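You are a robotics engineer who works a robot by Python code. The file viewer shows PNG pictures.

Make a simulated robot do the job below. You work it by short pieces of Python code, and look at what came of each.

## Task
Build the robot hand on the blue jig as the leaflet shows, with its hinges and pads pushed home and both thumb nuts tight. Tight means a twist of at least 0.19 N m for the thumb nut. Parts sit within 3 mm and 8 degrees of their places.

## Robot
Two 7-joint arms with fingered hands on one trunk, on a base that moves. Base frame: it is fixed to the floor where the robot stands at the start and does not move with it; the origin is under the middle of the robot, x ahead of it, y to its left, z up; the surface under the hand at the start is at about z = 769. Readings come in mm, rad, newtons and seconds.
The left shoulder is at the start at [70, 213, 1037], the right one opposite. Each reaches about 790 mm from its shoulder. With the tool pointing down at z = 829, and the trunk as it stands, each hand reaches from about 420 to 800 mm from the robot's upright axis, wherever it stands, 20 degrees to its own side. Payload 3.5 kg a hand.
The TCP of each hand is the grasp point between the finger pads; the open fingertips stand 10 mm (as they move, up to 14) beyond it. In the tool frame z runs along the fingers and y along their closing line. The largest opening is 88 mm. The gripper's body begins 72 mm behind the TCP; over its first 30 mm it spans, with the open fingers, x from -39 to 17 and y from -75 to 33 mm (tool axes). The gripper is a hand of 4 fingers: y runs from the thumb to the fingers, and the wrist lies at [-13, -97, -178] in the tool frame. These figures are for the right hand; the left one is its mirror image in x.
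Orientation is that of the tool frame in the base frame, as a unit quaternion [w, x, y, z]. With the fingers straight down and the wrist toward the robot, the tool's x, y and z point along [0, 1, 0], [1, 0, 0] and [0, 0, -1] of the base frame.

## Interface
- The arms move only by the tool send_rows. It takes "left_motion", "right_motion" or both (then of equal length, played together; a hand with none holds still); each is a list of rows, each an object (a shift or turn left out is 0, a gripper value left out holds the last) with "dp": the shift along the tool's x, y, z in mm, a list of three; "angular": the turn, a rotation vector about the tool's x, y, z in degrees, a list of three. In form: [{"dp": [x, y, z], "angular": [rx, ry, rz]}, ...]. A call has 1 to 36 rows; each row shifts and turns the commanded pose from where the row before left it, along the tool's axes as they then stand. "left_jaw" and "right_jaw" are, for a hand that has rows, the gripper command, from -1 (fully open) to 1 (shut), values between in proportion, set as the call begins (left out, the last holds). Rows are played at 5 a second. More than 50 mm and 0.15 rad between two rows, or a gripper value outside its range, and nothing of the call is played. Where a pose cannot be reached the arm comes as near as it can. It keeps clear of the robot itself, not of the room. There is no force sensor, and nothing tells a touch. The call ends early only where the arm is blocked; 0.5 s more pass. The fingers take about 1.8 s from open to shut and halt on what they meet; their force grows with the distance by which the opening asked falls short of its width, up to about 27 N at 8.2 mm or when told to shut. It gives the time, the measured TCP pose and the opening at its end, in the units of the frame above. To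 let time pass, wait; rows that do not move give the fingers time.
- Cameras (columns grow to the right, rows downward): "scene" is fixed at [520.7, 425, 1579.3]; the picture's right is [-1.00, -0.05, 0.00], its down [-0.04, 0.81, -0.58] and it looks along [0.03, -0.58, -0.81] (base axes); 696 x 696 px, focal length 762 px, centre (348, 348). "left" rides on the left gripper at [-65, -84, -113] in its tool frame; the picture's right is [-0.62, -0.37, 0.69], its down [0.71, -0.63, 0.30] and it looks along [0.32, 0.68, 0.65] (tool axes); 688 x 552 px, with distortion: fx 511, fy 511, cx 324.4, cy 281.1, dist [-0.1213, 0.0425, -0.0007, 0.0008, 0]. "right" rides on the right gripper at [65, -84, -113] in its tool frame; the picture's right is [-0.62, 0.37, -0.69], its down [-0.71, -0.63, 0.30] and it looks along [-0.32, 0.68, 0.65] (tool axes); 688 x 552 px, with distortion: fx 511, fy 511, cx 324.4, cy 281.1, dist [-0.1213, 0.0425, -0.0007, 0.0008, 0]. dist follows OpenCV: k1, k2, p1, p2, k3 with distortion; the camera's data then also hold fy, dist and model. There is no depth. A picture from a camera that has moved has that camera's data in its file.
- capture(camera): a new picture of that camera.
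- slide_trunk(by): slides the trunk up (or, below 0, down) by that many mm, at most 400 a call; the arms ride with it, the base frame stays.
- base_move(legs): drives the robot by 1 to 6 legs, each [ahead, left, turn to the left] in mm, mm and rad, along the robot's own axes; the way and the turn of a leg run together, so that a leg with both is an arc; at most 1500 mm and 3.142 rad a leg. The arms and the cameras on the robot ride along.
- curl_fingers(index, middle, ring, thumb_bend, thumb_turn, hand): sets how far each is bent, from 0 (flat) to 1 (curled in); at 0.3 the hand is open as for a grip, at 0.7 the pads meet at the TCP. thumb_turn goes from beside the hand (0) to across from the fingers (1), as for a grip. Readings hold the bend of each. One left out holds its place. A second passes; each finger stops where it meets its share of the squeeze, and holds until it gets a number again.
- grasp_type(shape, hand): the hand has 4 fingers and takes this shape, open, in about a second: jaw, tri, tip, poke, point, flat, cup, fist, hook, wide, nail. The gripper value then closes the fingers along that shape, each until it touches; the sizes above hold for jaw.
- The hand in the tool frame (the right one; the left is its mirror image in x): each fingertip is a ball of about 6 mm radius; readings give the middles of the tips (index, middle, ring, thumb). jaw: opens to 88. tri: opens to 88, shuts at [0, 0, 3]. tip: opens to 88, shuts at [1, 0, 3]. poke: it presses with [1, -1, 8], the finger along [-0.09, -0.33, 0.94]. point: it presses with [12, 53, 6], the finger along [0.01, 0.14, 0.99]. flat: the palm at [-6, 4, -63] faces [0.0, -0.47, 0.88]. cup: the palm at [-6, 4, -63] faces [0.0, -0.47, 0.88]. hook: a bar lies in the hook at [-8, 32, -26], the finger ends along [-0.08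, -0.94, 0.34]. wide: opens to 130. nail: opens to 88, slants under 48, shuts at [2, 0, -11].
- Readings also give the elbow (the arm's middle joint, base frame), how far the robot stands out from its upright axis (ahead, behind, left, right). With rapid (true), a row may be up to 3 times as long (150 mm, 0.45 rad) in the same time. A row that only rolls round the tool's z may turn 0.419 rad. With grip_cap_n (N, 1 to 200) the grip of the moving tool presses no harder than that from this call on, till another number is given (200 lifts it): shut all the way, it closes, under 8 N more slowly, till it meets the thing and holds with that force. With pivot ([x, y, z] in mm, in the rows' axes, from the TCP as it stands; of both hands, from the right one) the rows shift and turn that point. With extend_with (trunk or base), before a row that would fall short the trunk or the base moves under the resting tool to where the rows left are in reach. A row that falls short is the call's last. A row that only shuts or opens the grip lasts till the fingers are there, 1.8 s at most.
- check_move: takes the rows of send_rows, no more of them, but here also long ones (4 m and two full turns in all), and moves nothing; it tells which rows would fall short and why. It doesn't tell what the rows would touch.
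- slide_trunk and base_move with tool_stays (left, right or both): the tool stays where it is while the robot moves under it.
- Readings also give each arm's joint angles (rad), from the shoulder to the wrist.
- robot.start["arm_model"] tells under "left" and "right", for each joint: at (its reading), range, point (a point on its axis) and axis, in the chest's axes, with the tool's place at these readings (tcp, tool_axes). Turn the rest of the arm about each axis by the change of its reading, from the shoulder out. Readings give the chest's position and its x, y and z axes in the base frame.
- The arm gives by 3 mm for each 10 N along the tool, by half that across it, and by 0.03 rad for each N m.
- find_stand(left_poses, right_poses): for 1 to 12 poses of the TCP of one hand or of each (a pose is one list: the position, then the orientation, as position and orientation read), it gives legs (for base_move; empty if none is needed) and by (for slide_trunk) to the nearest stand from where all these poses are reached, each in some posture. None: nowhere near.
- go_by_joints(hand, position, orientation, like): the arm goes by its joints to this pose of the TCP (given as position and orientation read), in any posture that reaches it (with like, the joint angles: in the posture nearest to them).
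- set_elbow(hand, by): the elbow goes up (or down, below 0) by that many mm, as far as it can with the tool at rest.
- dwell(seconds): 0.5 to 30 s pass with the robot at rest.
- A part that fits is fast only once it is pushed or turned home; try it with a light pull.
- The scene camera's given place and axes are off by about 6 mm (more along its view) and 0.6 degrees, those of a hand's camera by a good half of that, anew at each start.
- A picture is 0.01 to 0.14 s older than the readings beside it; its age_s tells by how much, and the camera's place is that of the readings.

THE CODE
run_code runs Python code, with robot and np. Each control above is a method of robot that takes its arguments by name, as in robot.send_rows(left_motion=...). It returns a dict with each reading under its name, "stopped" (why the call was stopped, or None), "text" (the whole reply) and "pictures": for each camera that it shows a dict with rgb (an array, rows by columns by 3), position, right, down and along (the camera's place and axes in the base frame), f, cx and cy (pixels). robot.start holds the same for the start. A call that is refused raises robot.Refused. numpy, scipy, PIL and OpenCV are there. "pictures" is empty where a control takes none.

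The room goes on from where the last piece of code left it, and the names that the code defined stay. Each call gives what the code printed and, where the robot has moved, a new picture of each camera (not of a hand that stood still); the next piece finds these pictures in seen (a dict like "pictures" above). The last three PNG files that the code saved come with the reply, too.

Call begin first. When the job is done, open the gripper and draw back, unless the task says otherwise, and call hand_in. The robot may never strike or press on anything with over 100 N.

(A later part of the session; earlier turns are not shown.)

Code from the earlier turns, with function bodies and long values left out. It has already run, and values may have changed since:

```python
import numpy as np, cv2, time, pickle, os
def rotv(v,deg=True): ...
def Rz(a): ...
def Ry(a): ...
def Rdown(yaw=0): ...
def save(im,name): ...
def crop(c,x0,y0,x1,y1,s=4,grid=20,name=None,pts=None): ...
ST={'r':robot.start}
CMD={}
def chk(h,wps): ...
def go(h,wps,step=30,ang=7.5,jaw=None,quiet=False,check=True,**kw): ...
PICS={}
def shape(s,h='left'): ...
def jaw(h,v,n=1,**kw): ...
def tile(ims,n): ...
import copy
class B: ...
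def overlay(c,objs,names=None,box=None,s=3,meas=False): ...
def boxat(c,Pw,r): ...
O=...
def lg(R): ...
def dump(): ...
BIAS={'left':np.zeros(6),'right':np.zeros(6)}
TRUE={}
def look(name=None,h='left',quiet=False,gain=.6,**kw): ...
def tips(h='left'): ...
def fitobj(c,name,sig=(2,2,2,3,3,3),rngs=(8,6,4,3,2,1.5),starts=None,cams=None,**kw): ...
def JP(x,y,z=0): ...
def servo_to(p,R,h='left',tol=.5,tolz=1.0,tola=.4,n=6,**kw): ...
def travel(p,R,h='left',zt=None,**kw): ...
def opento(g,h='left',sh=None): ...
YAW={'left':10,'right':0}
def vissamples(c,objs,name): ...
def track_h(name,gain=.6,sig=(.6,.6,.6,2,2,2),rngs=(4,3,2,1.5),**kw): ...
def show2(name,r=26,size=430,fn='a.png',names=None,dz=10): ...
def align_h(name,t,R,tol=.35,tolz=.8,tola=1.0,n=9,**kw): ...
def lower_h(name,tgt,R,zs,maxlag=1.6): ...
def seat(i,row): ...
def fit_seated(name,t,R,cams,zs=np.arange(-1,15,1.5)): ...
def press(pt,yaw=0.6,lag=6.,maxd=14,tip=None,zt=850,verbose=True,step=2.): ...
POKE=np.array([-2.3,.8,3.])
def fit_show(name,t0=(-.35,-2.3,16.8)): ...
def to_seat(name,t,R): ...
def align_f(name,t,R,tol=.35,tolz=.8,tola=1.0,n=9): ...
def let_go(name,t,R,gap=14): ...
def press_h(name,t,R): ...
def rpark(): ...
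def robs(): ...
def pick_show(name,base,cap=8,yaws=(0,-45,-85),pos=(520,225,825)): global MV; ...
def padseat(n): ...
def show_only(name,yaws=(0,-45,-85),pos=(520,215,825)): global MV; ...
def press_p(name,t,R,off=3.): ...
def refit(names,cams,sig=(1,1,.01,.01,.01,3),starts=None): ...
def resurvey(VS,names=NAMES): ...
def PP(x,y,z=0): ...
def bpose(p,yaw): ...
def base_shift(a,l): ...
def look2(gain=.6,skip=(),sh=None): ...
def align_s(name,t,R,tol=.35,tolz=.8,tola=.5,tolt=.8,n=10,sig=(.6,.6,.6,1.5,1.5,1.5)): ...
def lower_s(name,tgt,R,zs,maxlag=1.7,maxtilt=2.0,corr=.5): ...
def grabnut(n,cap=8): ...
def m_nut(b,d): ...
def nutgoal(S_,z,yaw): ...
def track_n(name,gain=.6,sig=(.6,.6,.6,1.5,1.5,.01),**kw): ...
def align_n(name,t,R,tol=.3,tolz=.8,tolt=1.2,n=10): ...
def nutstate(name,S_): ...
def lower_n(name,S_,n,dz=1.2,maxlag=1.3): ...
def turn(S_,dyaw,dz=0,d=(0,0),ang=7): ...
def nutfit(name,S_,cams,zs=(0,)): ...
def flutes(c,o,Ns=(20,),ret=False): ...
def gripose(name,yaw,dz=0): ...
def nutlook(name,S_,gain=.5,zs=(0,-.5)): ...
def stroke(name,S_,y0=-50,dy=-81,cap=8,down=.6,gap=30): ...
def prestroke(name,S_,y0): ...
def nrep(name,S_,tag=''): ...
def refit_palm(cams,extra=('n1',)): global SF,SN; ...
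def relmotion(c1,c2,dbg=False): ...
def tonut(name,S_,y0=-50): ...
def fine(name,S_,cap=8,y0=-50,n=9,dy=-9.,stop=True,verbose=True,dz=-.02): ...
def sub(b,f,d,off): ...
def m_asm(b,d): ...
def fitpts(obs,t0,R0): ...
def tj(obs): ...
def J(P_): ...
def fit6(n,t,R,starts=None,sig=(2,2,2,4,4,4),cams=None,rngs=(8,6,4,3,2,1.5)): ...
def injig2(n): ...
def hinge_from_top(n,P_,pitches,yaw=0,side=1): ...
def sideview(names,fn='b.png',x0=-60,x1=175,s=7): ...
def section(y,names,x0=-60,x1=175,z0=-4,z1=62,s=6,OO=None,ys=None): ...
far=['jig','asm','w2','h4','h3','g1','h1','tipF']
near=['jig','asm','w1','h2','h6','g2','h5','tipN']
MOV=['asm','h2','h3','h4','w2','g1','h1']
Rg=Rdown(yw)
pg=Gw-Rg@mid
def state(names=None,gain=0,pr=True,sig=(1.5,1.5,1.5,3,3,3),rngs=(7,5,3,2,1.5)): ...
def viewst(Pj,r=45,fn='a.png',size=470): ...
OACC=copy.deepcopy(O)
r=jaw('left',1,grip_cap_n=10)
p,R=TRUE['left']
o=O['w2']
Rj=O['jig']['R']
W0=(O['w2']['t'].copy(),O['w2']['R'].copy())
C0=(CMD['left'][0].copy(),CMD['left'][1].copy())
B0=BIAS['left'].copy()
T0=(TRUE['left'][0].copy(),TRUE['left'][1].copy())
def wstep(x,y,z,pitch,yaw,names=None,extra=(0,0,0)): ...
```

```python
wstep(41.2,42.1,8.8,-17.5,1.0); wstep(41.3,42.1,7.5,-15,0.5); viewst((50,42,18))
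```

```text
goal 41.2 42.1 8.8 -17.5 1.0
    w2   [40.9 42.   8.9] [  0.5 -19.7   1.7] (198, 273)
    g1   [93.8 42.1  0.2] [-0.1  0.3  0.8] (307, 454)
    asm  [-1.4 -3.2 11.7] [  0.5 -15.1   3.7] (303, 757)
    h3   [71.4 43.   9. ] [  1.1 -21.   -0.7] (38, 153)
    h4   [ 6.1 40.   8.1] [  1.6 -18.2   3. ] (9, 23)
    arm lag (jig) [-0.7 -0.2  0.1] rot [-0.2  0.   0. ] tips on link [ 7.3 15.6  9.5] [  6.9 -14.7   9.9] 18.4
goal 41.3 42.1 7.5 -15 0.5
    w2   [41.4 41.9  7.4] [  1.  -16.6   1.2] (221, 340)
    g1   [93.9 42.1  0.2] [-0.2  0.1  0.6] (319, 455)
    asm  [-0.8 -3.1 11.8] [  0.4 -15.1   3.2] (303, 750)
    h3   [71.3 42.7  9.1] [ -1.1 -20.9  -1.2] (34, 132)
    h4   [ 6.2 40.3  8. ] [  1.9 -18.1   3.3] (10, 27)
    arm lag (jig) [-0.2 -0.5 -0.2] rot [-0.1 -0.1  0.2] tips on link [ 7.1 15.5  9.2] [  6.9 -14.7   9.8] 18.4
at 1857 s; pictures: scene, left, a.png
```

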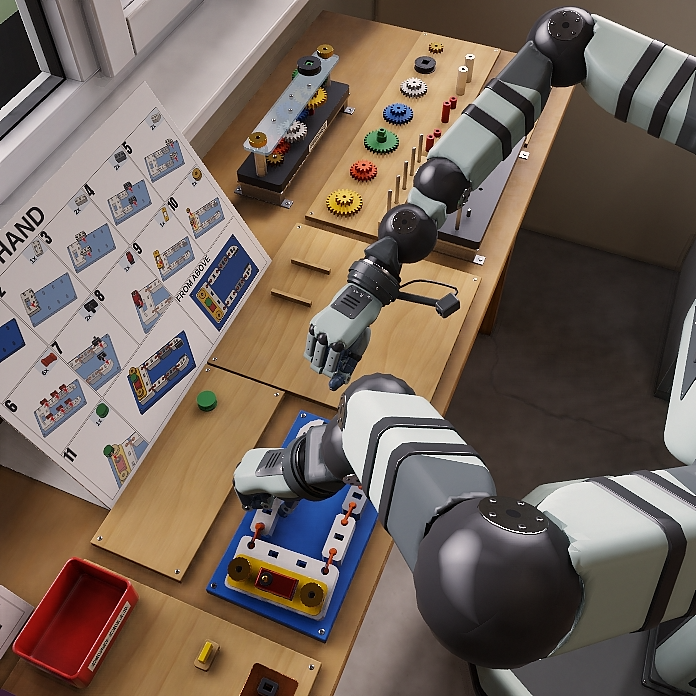

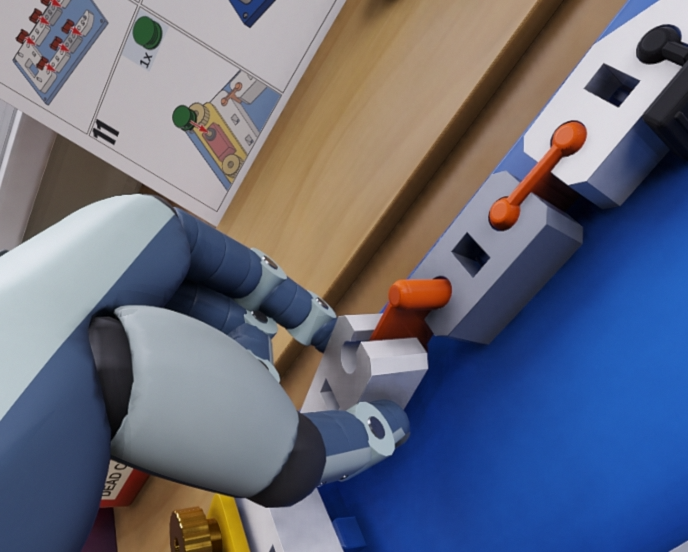

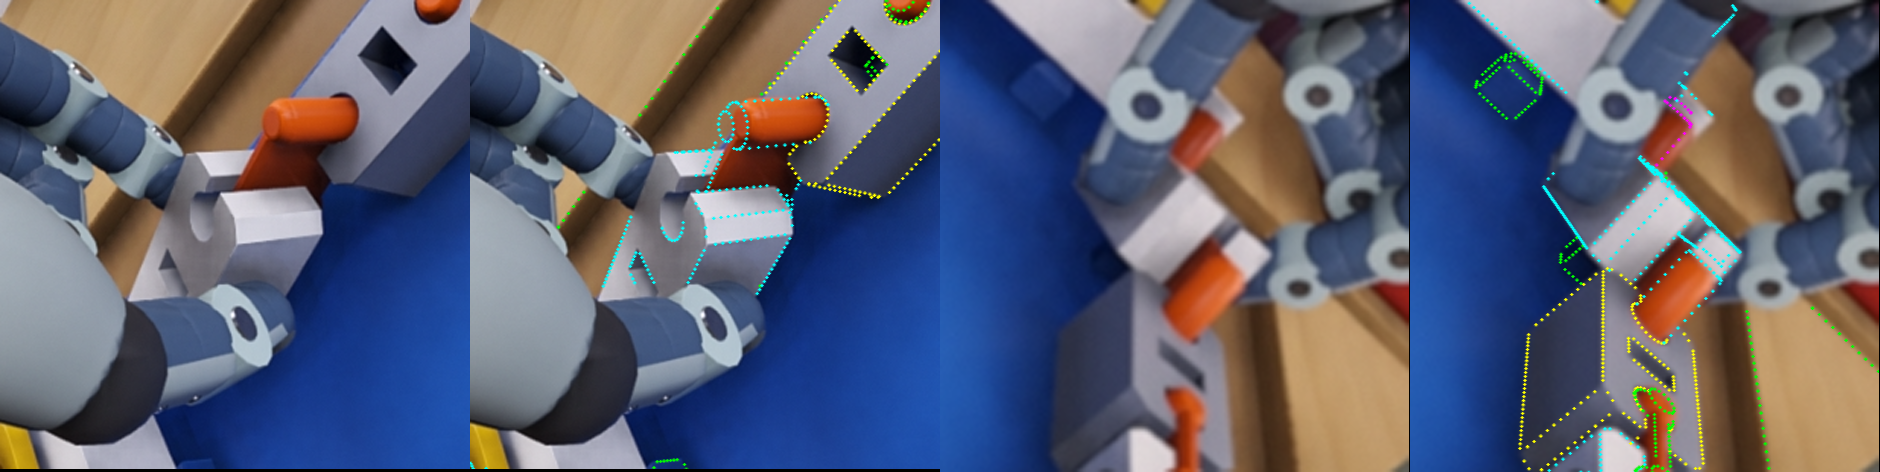

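```python
def fith(n,cams,pitches,zs,xs=(0,)):
    t,a=injig2(n); st=[]
    for p_ in pitches:
        for z in zs:
            for x in xs: st.append(np.r_[Rj@np.array([x,0,z]),Rj@np.array([0,p_,0])])
    out=fitobj(None,n,(2,1,3,2,6,2),rngs=(5,3,2,1.5),starts=st,cams=cams); print('    ',n,[v.round(1) for v in injig2(n)],out['score'])
nm=['w2','g1','asm']
wstep(41.3,42.1,6.0,-12,0.3,nm); fith('h3',list(PICS['l2']),(0,4,8),(0,-1.5,-3)); wstep(41.3,42.1,4.3,-8.5,0.0,nm); fith('h3',list(PICS['l2']),(0,4,8),(0,-1.5,-3)); viewst((50,42,18))
```

```text
goal 41.3 42.1 6.0 -12 0.3
    w2   [41.3 41.8  6.7] [  0.6 -14.8   1.1] (223, 329)
    g1   [93.9 42.1  0.1] [-0.2 -0.   0.6] (317, 454)
    asm  [-0.3 -2.8 11.9] [  0.3 -15.2   3. ] (300, 722)
    arm lag (jig) [-0.5 -0.3  0.6] rot [-0.2 -0.1 -0. ] tips on link [ 7.2 15.7  9.2] [  6.8 -14.5   9.7] 18.4
     h3 [array([71.9, 42. ,  8. ]), array([ -0.9, -17.7,  -1.1])] (49, 146)
goal 41.3 42.1 4.3 -8.5 0.0
    w2   [42.1 42.   6.7] [ -3.5 -16.   -0.8] (101, 316)
    g1   [94.  42.1  0.1] [-0.2  0.1  0.7] (315, 451)
    asm  [ 0.9 -1.3 11.6] [  0.1 -15.3   2.4] (238, 702)
    arm lag (jig) [-0.1  0.4  0.3] rot [-0.1  0.2 -0.3] tips on link [ 6.6 14.2  8.4] [  6.8 -14.5   6.2] 18.4
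     h3 [array([71.9, 41.7,  8.1]), array([ -1.5, -16.1,  -0.7])] (49, 138)
at 1860 s; pictures: scene, left, a.png
```

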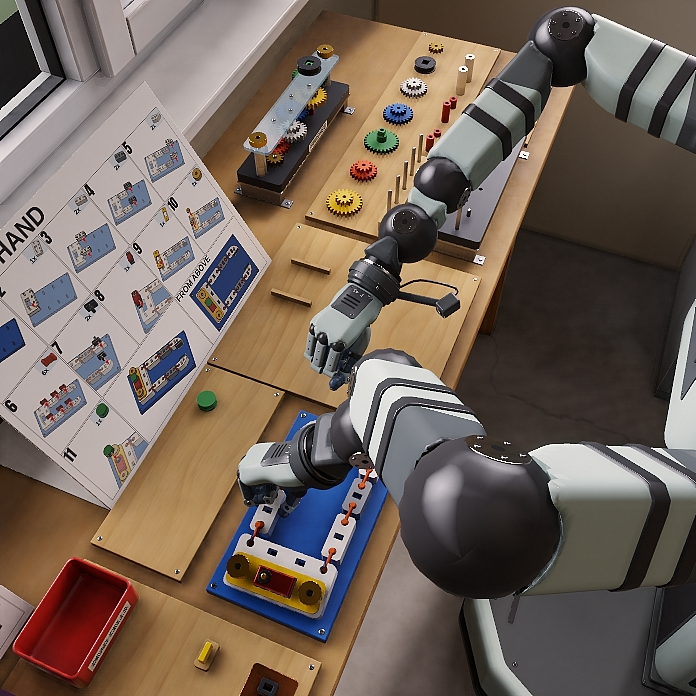

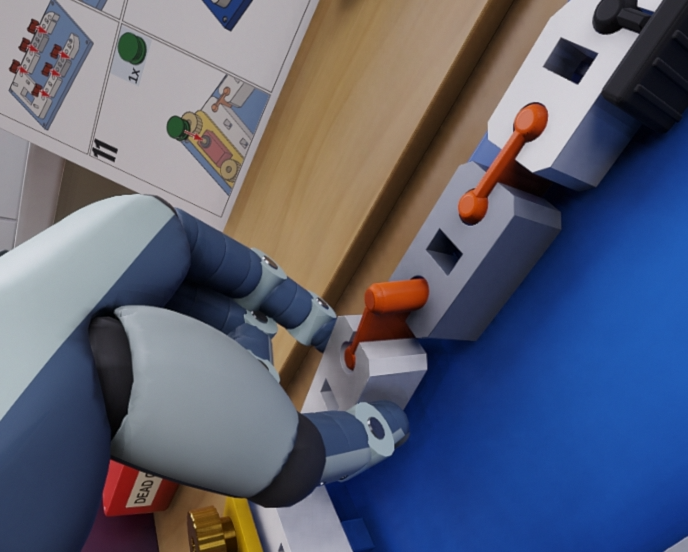

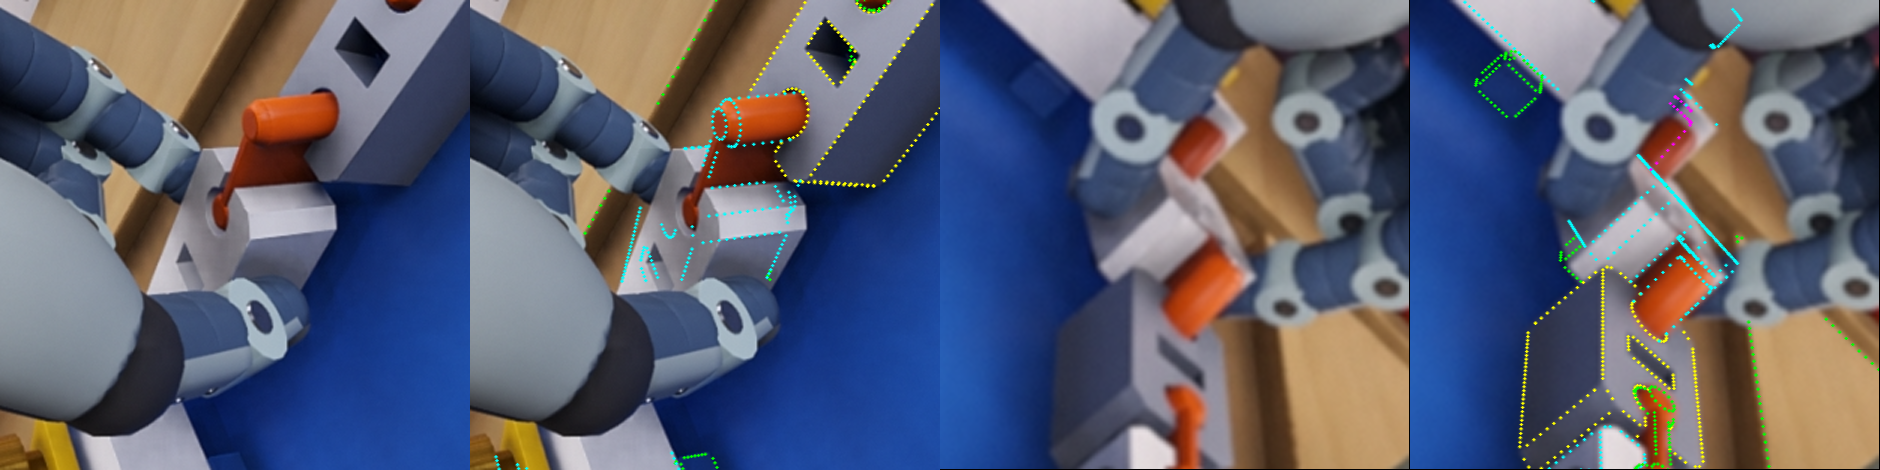

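```python
def carryw():
    p,R=TRUE['left']; dR=R@T0[1].T; O['w2']=dict(O['w2'],t=p+dR@(W0[0]-T0[0]),R=dR@W0[1])
carryw(); cams=list(PICS['l2']); out=fitobj(None,'w2',(1.5,1.5,1.5,3,3,3),rngs=(7,5,3,2,1.5),cams=cams); print(injig2('w2'),out['score'])
fith('h3',cams,(0,3,6,9),(0,-1.5,-3)); fith('h4',cams,(0,4,8),(0,-1.5,-3),(0,2,4))
viewst((50,42,18)); save(np.vstack([section(41.5,far),section(39,far)]),'b.png')
```

```text
(array([41.44, 42.43,  4.87]), array([ -0.11, -10.12,  -0.04])) (210, 314)
     h3 [array([71.7, 41.6,  8.2]), array([ -1. , -15.2,   0.5])] (54, 138)
     h4 [array([ 6.2, 39.9,  6.8]), array([  2.5, -17.8,   3.2])] (10, 23)
at 1860 s; pictures: a.png, b.png
```

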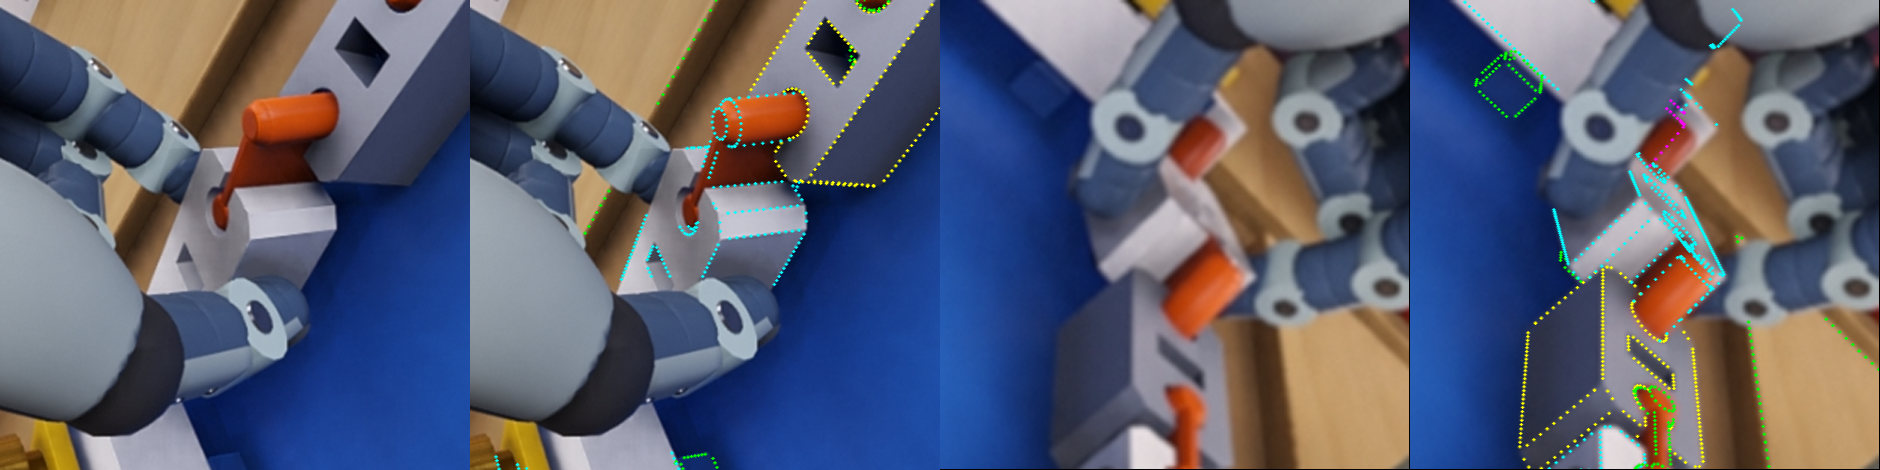

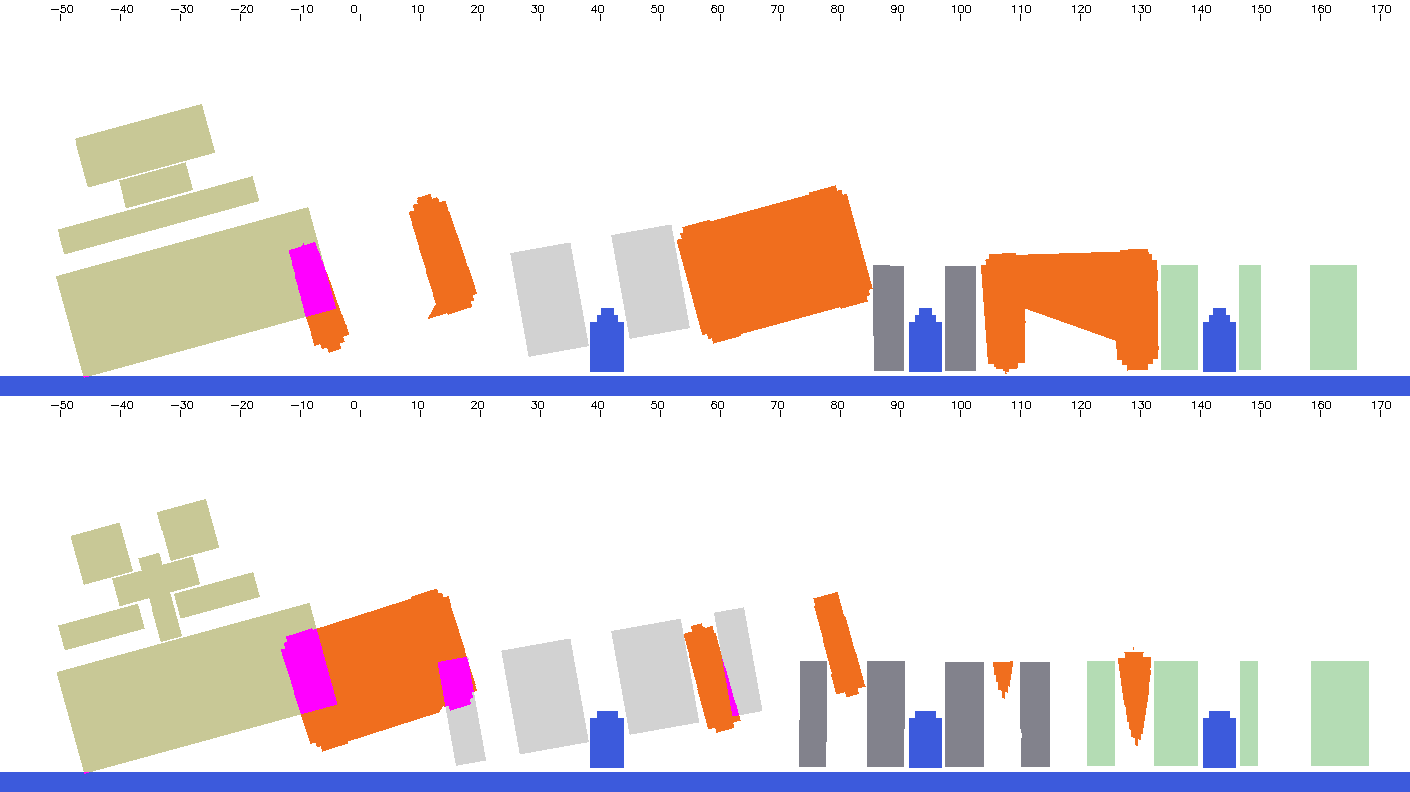

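```python
def wstep(x,y,z,pitch,yaw,extra=(0,0,0)):
    t=JP(x,y,z); R=Rj@Rz(yaw)@Ry(pitch); dR=R@W0[1].T
    pT=t+dR@(T0[0]-W0[0])+Rj@np.array(extra,float)
    go('left',(pT-(T0[0]-C0[0]),dR@C0[1]),quiet=True,check=False,step=1.5,ang=2)
    BIAS['left']=B0.copy(); print('goal',x,y,z,pitch,yaw)
    cl,cr=look2(gain=0,skip=MOV); carryw()
    for n in ['w2','g1','asm']:
        out=fitobj(None,n,(1.5,1.5,1.5,3,3,3),rngs=(7,5,3,2,1.5),cams=[cl,cr]); t_,a=injig2(n); print('    %-4s'%n,t_.round(1),a.round(1),out['score'])
    fith('h3',[cl,cr],(0,4,8),(0,-2,-4,-6))
    p,R_=TRUE['left']; o=O['w2']; T=tips()
    print('    arm lag (jig)',(Rj.T@(p-pT)).round(1),'rot',(Rj.T@lg(R_@(dR@T0[1]).T)).round(1),'tips on link',(o['R'].T@(p+R_@T[0]-o['t'])).round(1),(o['R'].T@(p+R_@T[3]-o['t'])).round(1),ST['r']['left_finger_gap'])
wstep(41.2,42.0,2.8,-5.5,0.0); wstep(41.1,42.0,1.5,-2.5,0.0); viewst((50,42,18))
```

```text
goal 41.2 42.0 2.8 -5.5 0.0
    w2   [41.5 42.1  4.6] [-0.  -9.4  0.4] (192, 299)
    g1   [94.  41.9  0.1] [-0.1 -0.1  0.8] (310, 448)
    asm  [ 2.8 -1.2 12. ] [  0.1 -15.5   2.1] (252, 706)
     h3 [array([72.4, 41. ,  8.5]), array([ -2. , -14.1,   0.8])] (51, 138)
    arm lag (jig) [-0.5  0.4  0.9] rot [-0.2 -0.1  0.2] tips on link [ 6.9 15.3  8.5] [  6.8 -14.4   8.6] 18.8
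goal 41.1 42.0 1.5 -2.5 0.0
    w2   [41.5 42.2  4.5] [-0.2 -9.2  0.1] (188, 279)
    g1   [93.9 41.9  0.1] [-0.2  0.   0.9] (315, 444)
    asm  [ 3.3 -1.1 12. ] [  0.1 -15.6   2. ] (243, 697)
     h3 [array([72.2, 40.9,  8.4]), array([ -2.2, -13.9,   0.9])] (44, 133)
    arm lag (jig) [-0.4  0.4  2.3] rot [-0.3 -0.   0.3] tips on link [ 6.6 14.5  8.4] [  7.3 -14.4   8.3] 18.8
at 1862 s; pictures: scene, left, a.png
```

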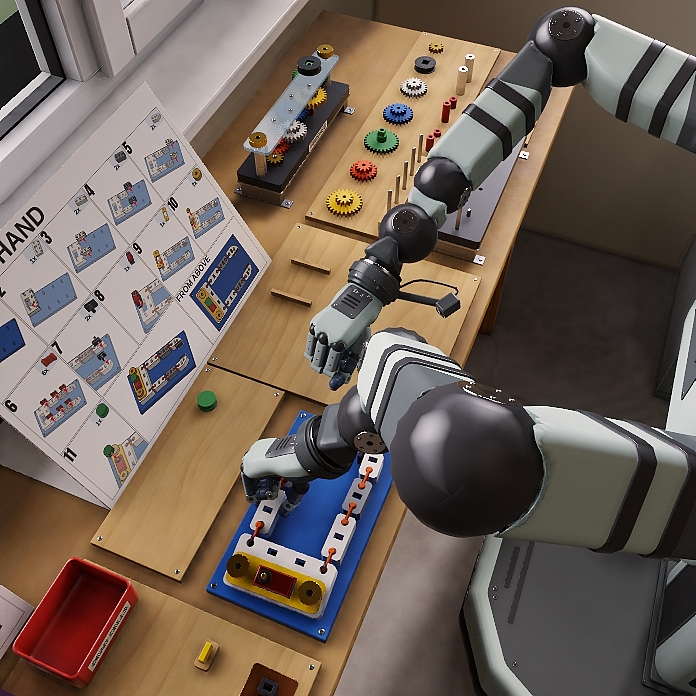

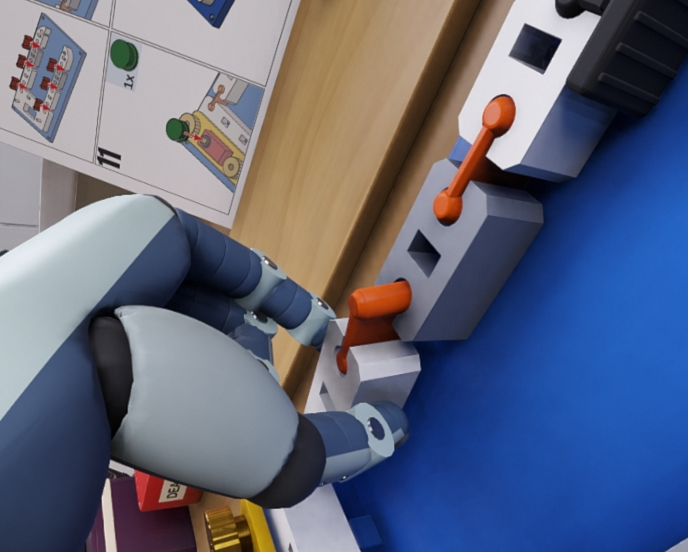

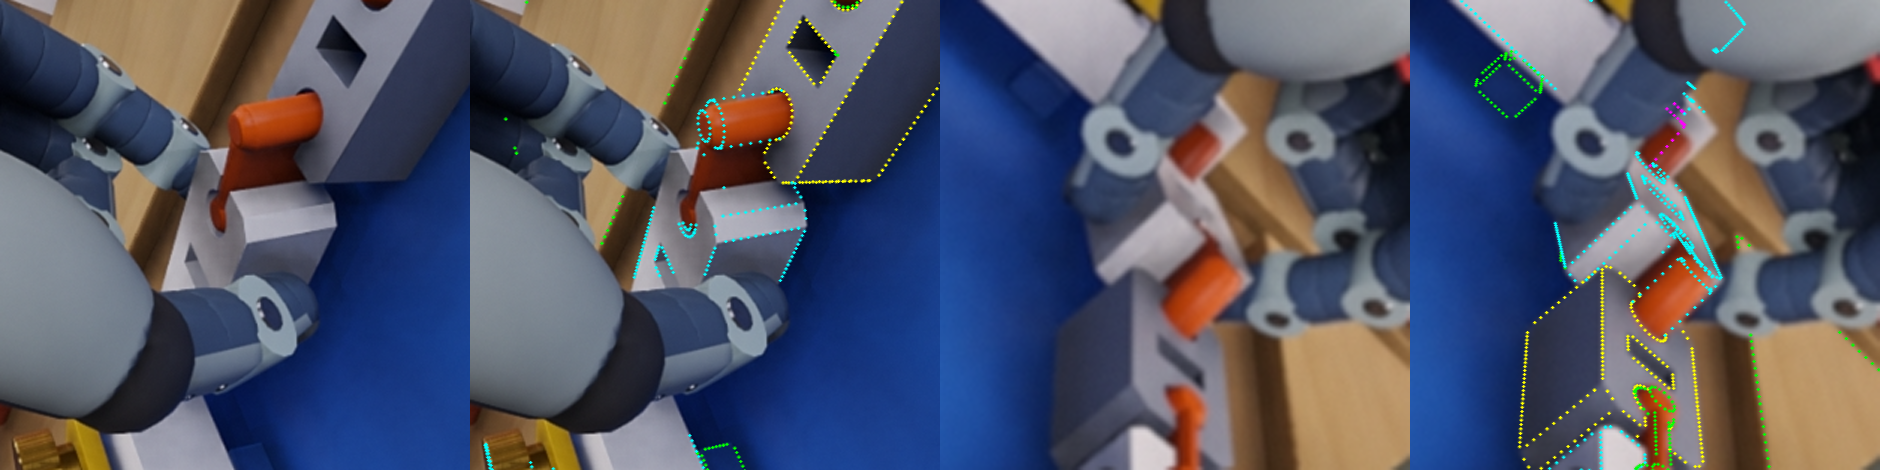

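```python
go('left',(CMD['left'][0]+[0,0,2.0],CMD['left'][1]),quiet=True,check=False,step=1.5)
opento(36); cl,cr=look2(gain=0,skip=MOV); out=fitobj(None,'w2',(1.5,1.5,1.5,3,3,3),rngs=(7,5,3,2,1.5),cams=[cl,cr]); print(injig2('w2'),out['score'])
p,R=CMD['left']; go('left',(p-R[:,2]*10+[0,0,8],R),quiet=True,step=5); go('left',(CMD['left'][0]+[0,0,30],Rdown(4)),quiet=True,step=10,ang=5); YAW['left']=4
VS=[]
def views(lst,zt=860):
    out=[]
    for p,y in lst:
        travel(np.array(p,float),Rdown(y),zt=max(p[2],min(zt,CMD['left'][0][2])),yaw=y); look(gain=1,quiet=True,skip=MOV); cl,cr=look2(gain=1,skip=MOV); out.append(cl); print(TRUE['left'][0],cl['out']['st'].get(0),cl['out']['sd']['c',0][:3])
    return out+[cr]
VS=views([((545,335,850),-20),((520,335,850),-60)])
save(tile([overlay(c,O,None,None,.9) for c in VS],3),'a.png')
```

```text
(array([41.48, 42.27,  4.66]), array([ 0.13, -9.16, -0.12])) (273, 379)
[544.59 335.76 849.37] (706, 0.15) [0.11 0.19 0.16]
[519.27 335.06 850.8 ] (1557, 0.19) [0.1  0.11 0.12]
at 1871 s; pictures: scene, left, a.png
```

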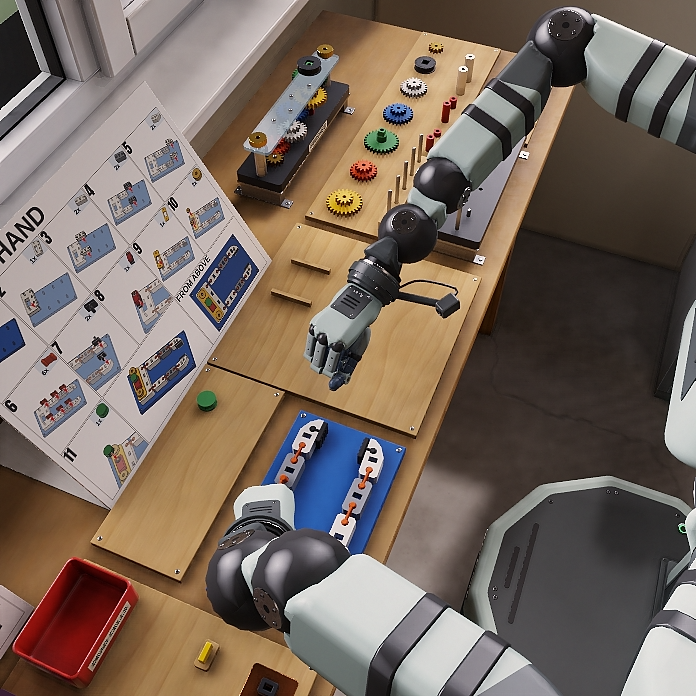

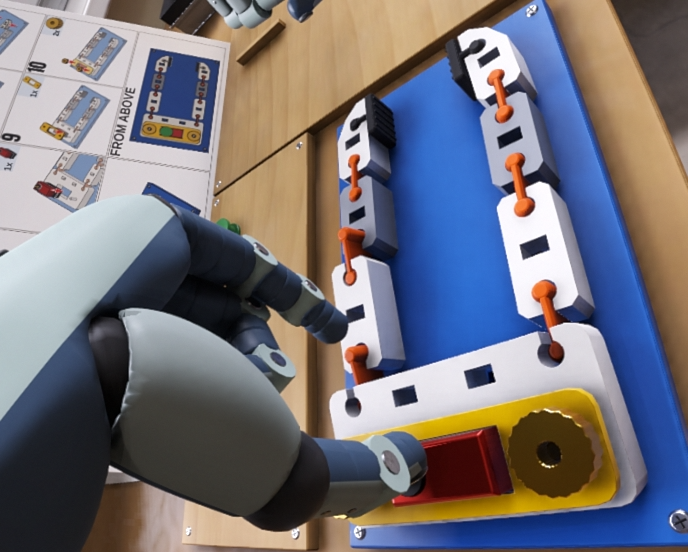

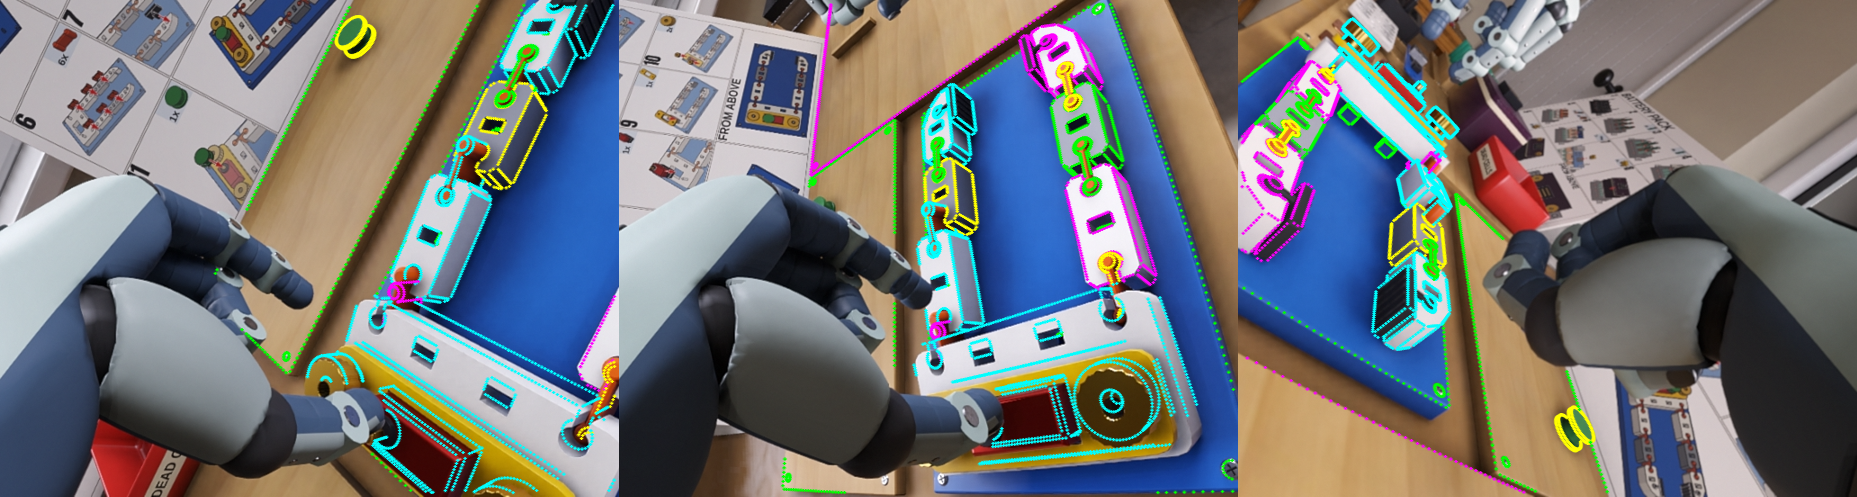

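```python
def setj(n,t,a): O[n]=dict(O[n],t=JP(*t),R=Rj@rotv(a))
def fitj(n,t,a,cams,starts=None,sig=(2,2,2,3,3,3),rngs=(8,6,4,3,2,1.5)):
    setj(n,t,a); st=None if starts is None else [np.r_[Rj@np.array(s[:3],float),Rj@np.array(s[3:],float)] for s in starts]
    out=fitobj(None,n,sig,rngs=rngs,starts=st,cams=cams); print('  %-4s'%n,[v.round(2).tolist() for v in injig2(n)],out['score'])
fitj('asm',(-1.5,-2.5,10.6),(0.3,-13,2),VS,[(x,y,0,0,0,0) for x in (-1.5,0,1.5) for y in (-1,1)])
for n in ['w2','g1','w1','tipF']:
    t,a=injig2(n); fitj(n,t,a,VS,sig=(1,1,1,2,2,2),rngs=(4,3,2,1.5))
fitj('h4',(12,40.5,5),(0,-11,3),VS,[(x,0,z,0,p,0) for x in (-1,1) for z in (-2,0,2) for p in (-3,3)],rngs=(5,3,2,1.5))
fitj('h3',(72,41.8,8),(0,-13,0),VS,[(0,0,z,0,p,0) for z in (-1,0,1) for p in (-2,2)],rngs=(5,3,2,1.5))
fitj('h2',(12.8,-43.4,0.8),(1.9,-5,5),VS,[(0,0,z,0,p,0) for z in (-1,0,1) for p in (-2,2)],rngs=(5,3,2,1.5))
fitj('h1',(118.3,42.3,-0.2),(0,0,0),VS,rngs=(5,3,2,1.5))
ims=[]
for c in VS[:2]:
    b=boxat(c,JP(25,20,15),70); ims.append(overlay(c,O,None,b,900/(b[2]-b[0])))
save(tile(ims,2),'a.png'); save(np.vstack([section(41.5,far),section(39,far),section(14,far,z1=30),section(-18,far,z1=30),section(-43,near)]),'b.png')
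```

```text
asm  [[-0.69, -0.94, 10.11], [0.26, -12.4, 1.99]] (1479, 2751)
  w2   [[41.47, 42.32, 4.54], [-0.29, -9.03, -0.06]] (567, 725)
  g1   [[94.08, 41.9, 0.2], [-0.03, -0.03, 0.88]] (485, 654)
  w1   [[41.34, -41.85, 0.17], [-0.07, 0.06, 0.74]] (408, 534)
  tipF [[142.94, 42.35, 0.22], [0.14, 0.06, 1.38]] (491, 581)
  h4   [[12.54, 41.22, 4.95], [-0.57, -15.51, 6.78]] (82, 208)
  h3   [[71.28, 41.75, 7.97], [-1.23, -13.23, -1.42]] (124, 281)
  h2   [[12.81, -42.46, 1.41], [2.25, -4.74, 4.22]] (48, 194)
  h1   [[118.06, 43.09, -0.4], [3.25, -0.5, -1.14]] (119, 291)
at 1871 s; pictures: a.png, b.png
```

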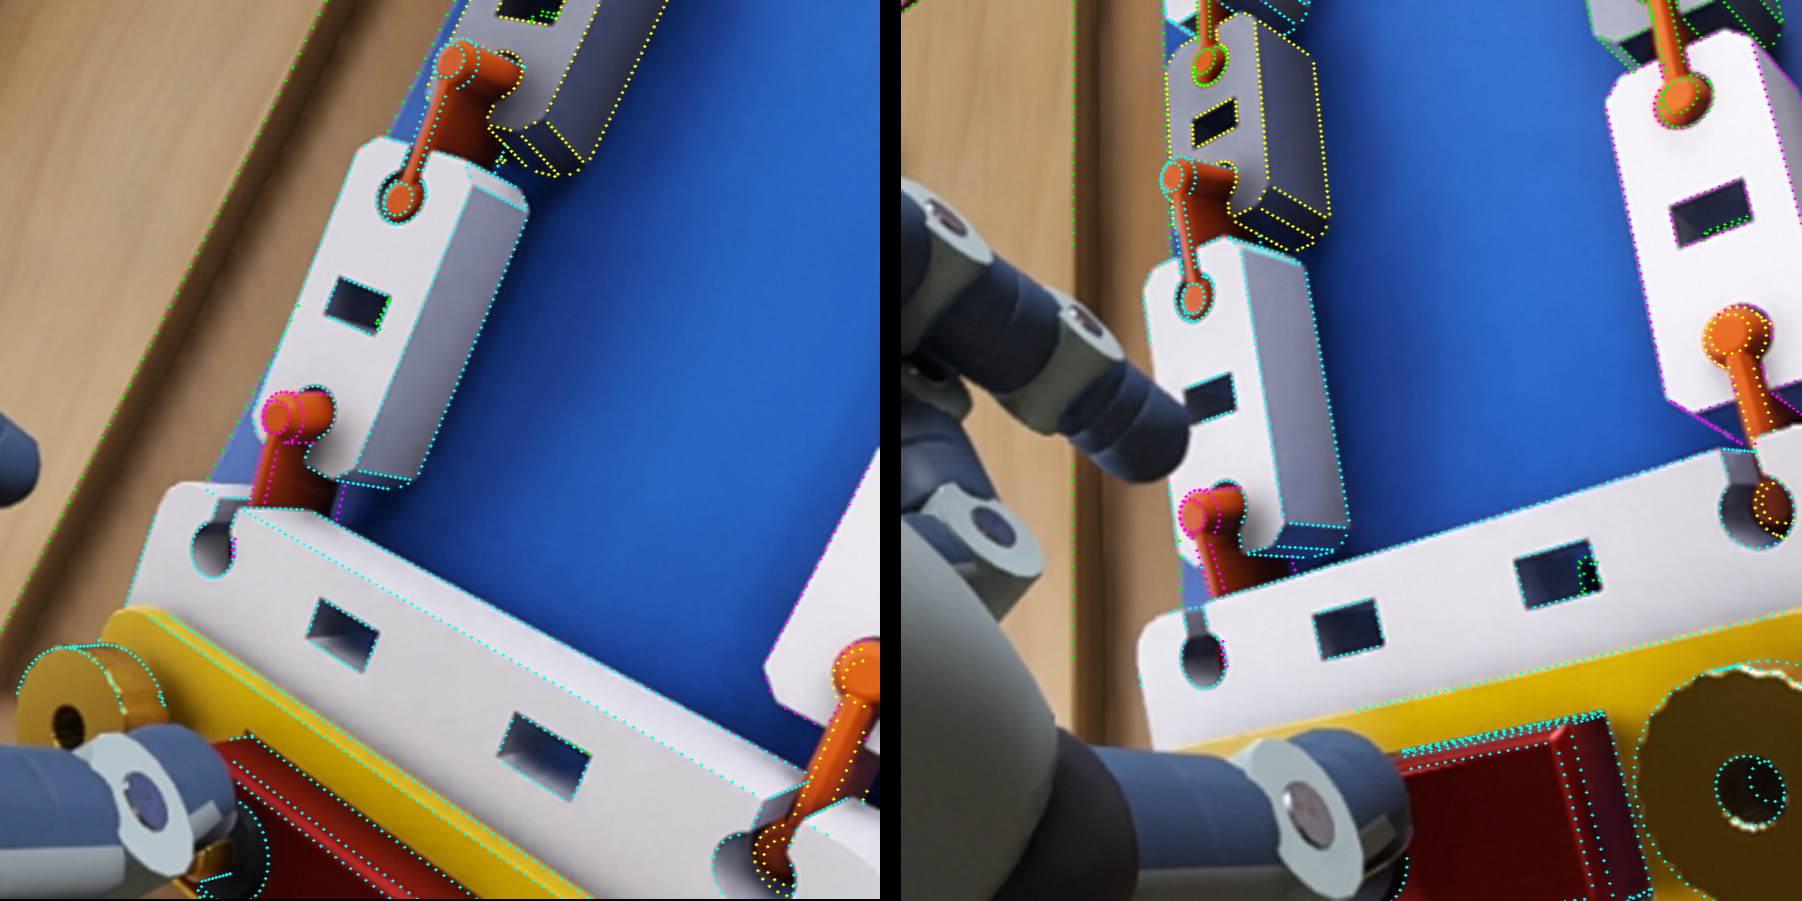

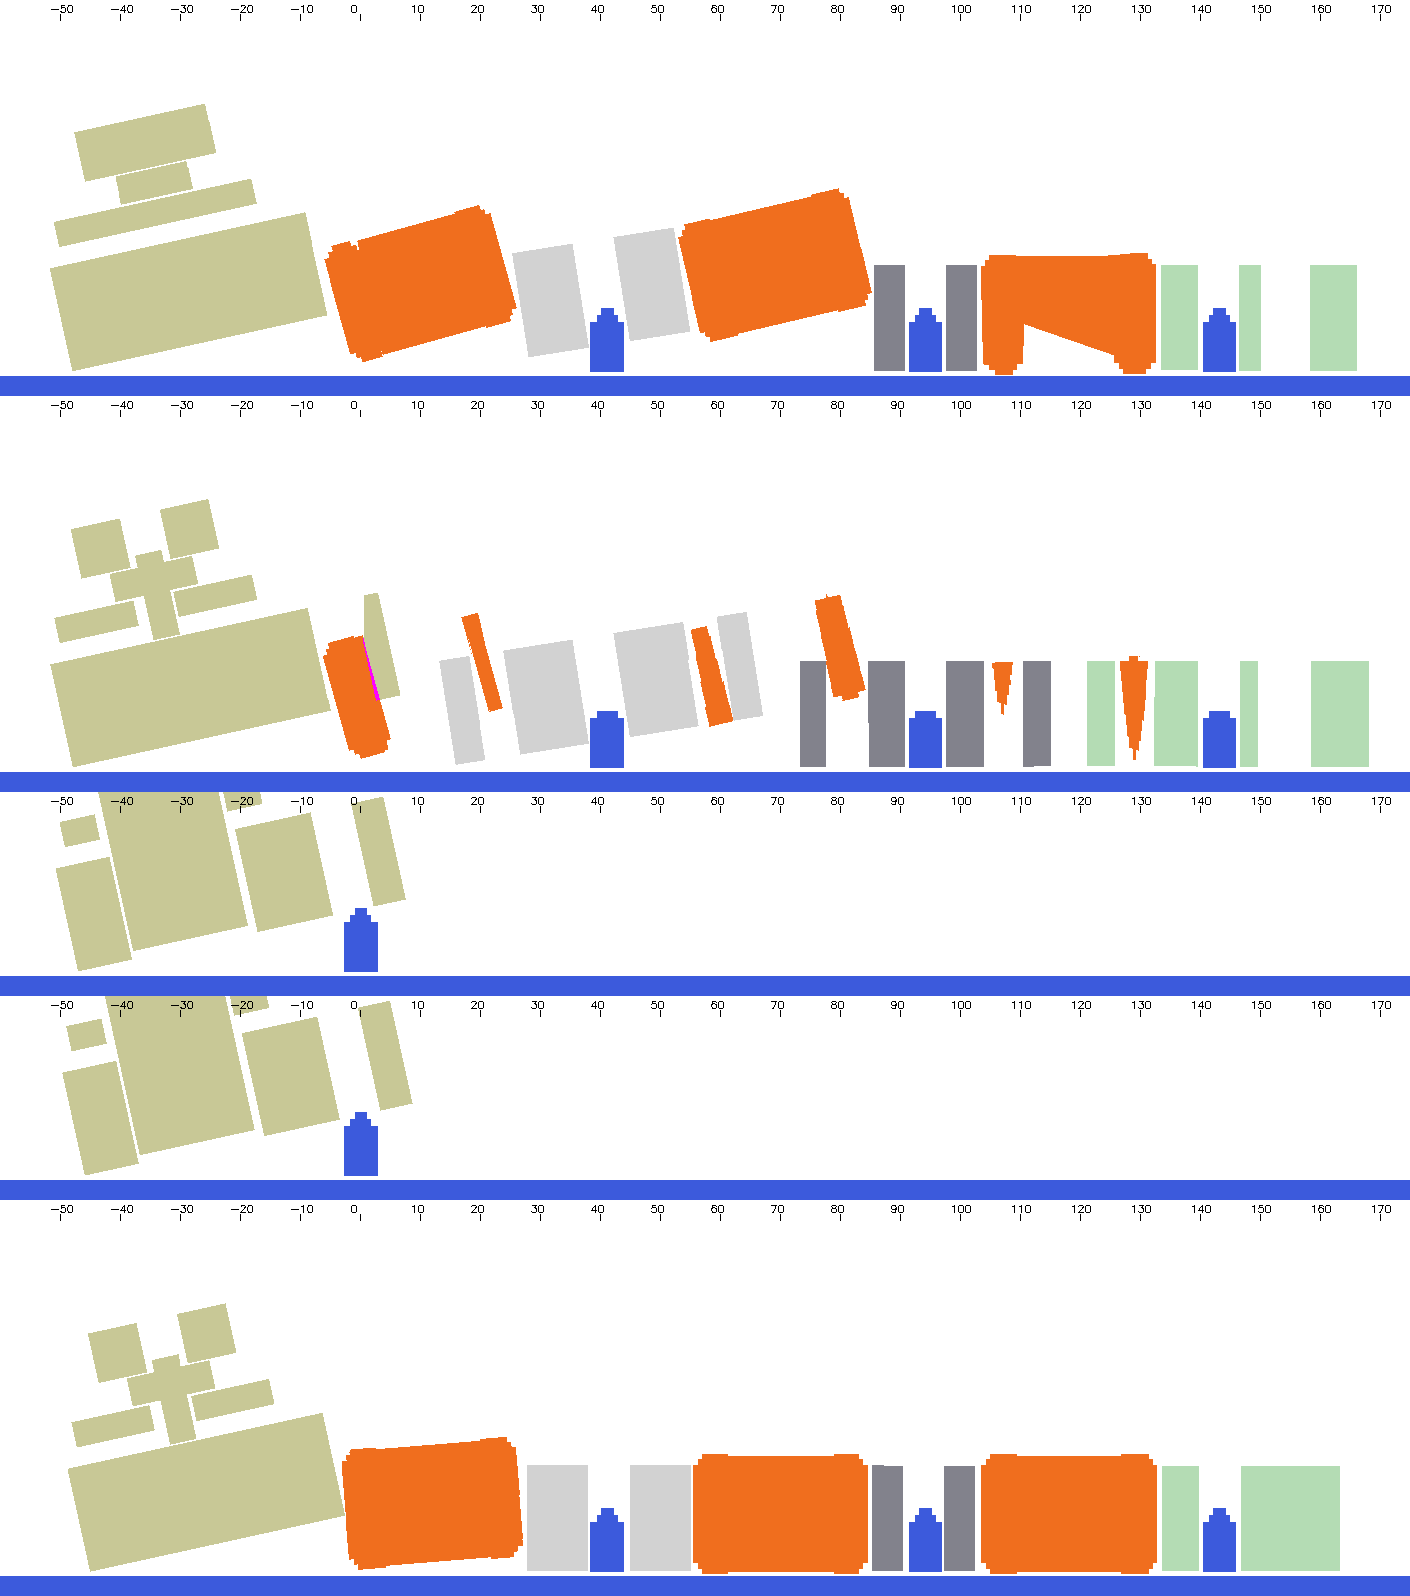

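```python
dump(); print(POKE)
shape('poke'); jaw('left',-1); print(tips())
def ballj(): 
    return J(TRUE['left'][0]+TRUE['left'][1]@tips()[0])
def hover(b,yaw=0.6,up=4,zt=860,skip=None):
    R=Rdown(yaw); p=JP(*b)-R@tips()[0]
    if np.linalg.norm((CMD['left'][0]-p)[:2])>8 or abs(YAW['left']-yaw)>3: travel(p+[0,0,16],R,zt=zt,yaw=yaw); look(quiet=True,gain=1)
    p=JP(*b)-R@tips()[0]; servo_to(p+[0,0,up],R,tol=.5,tola=.8,step=6); print('  ball',ballj().round(1))
def topball(n,side=1,back=.8):
    o=O[n]; return J(o['t']+o['R']@np.array([side*(11-back),0,20.3+6]))
b=topball('h4'); print(b); hover(b); look2(gain=0,skip=MOV); viewst((18,42,22),r=35)
```

```text
[-2.3  0.8  3. ]
[[ -1.3  -1.4   2.2]
 [  7.1  -2.7 -40. ]
 [ 21.   -6.3 -46.9]
 [ -4.8  -2.9 -34.9]]
[15.27 42.26 33.01]
  at [569.45 312.09 809.83] err [ 0.06  0.3  -0.35] [ 0.08 -0.08  0.2 ] tries 3 n (917, 0.25)
  ball [15.  42.3 36.6]
at 1879 s; pictures: scene, left, a.png
```

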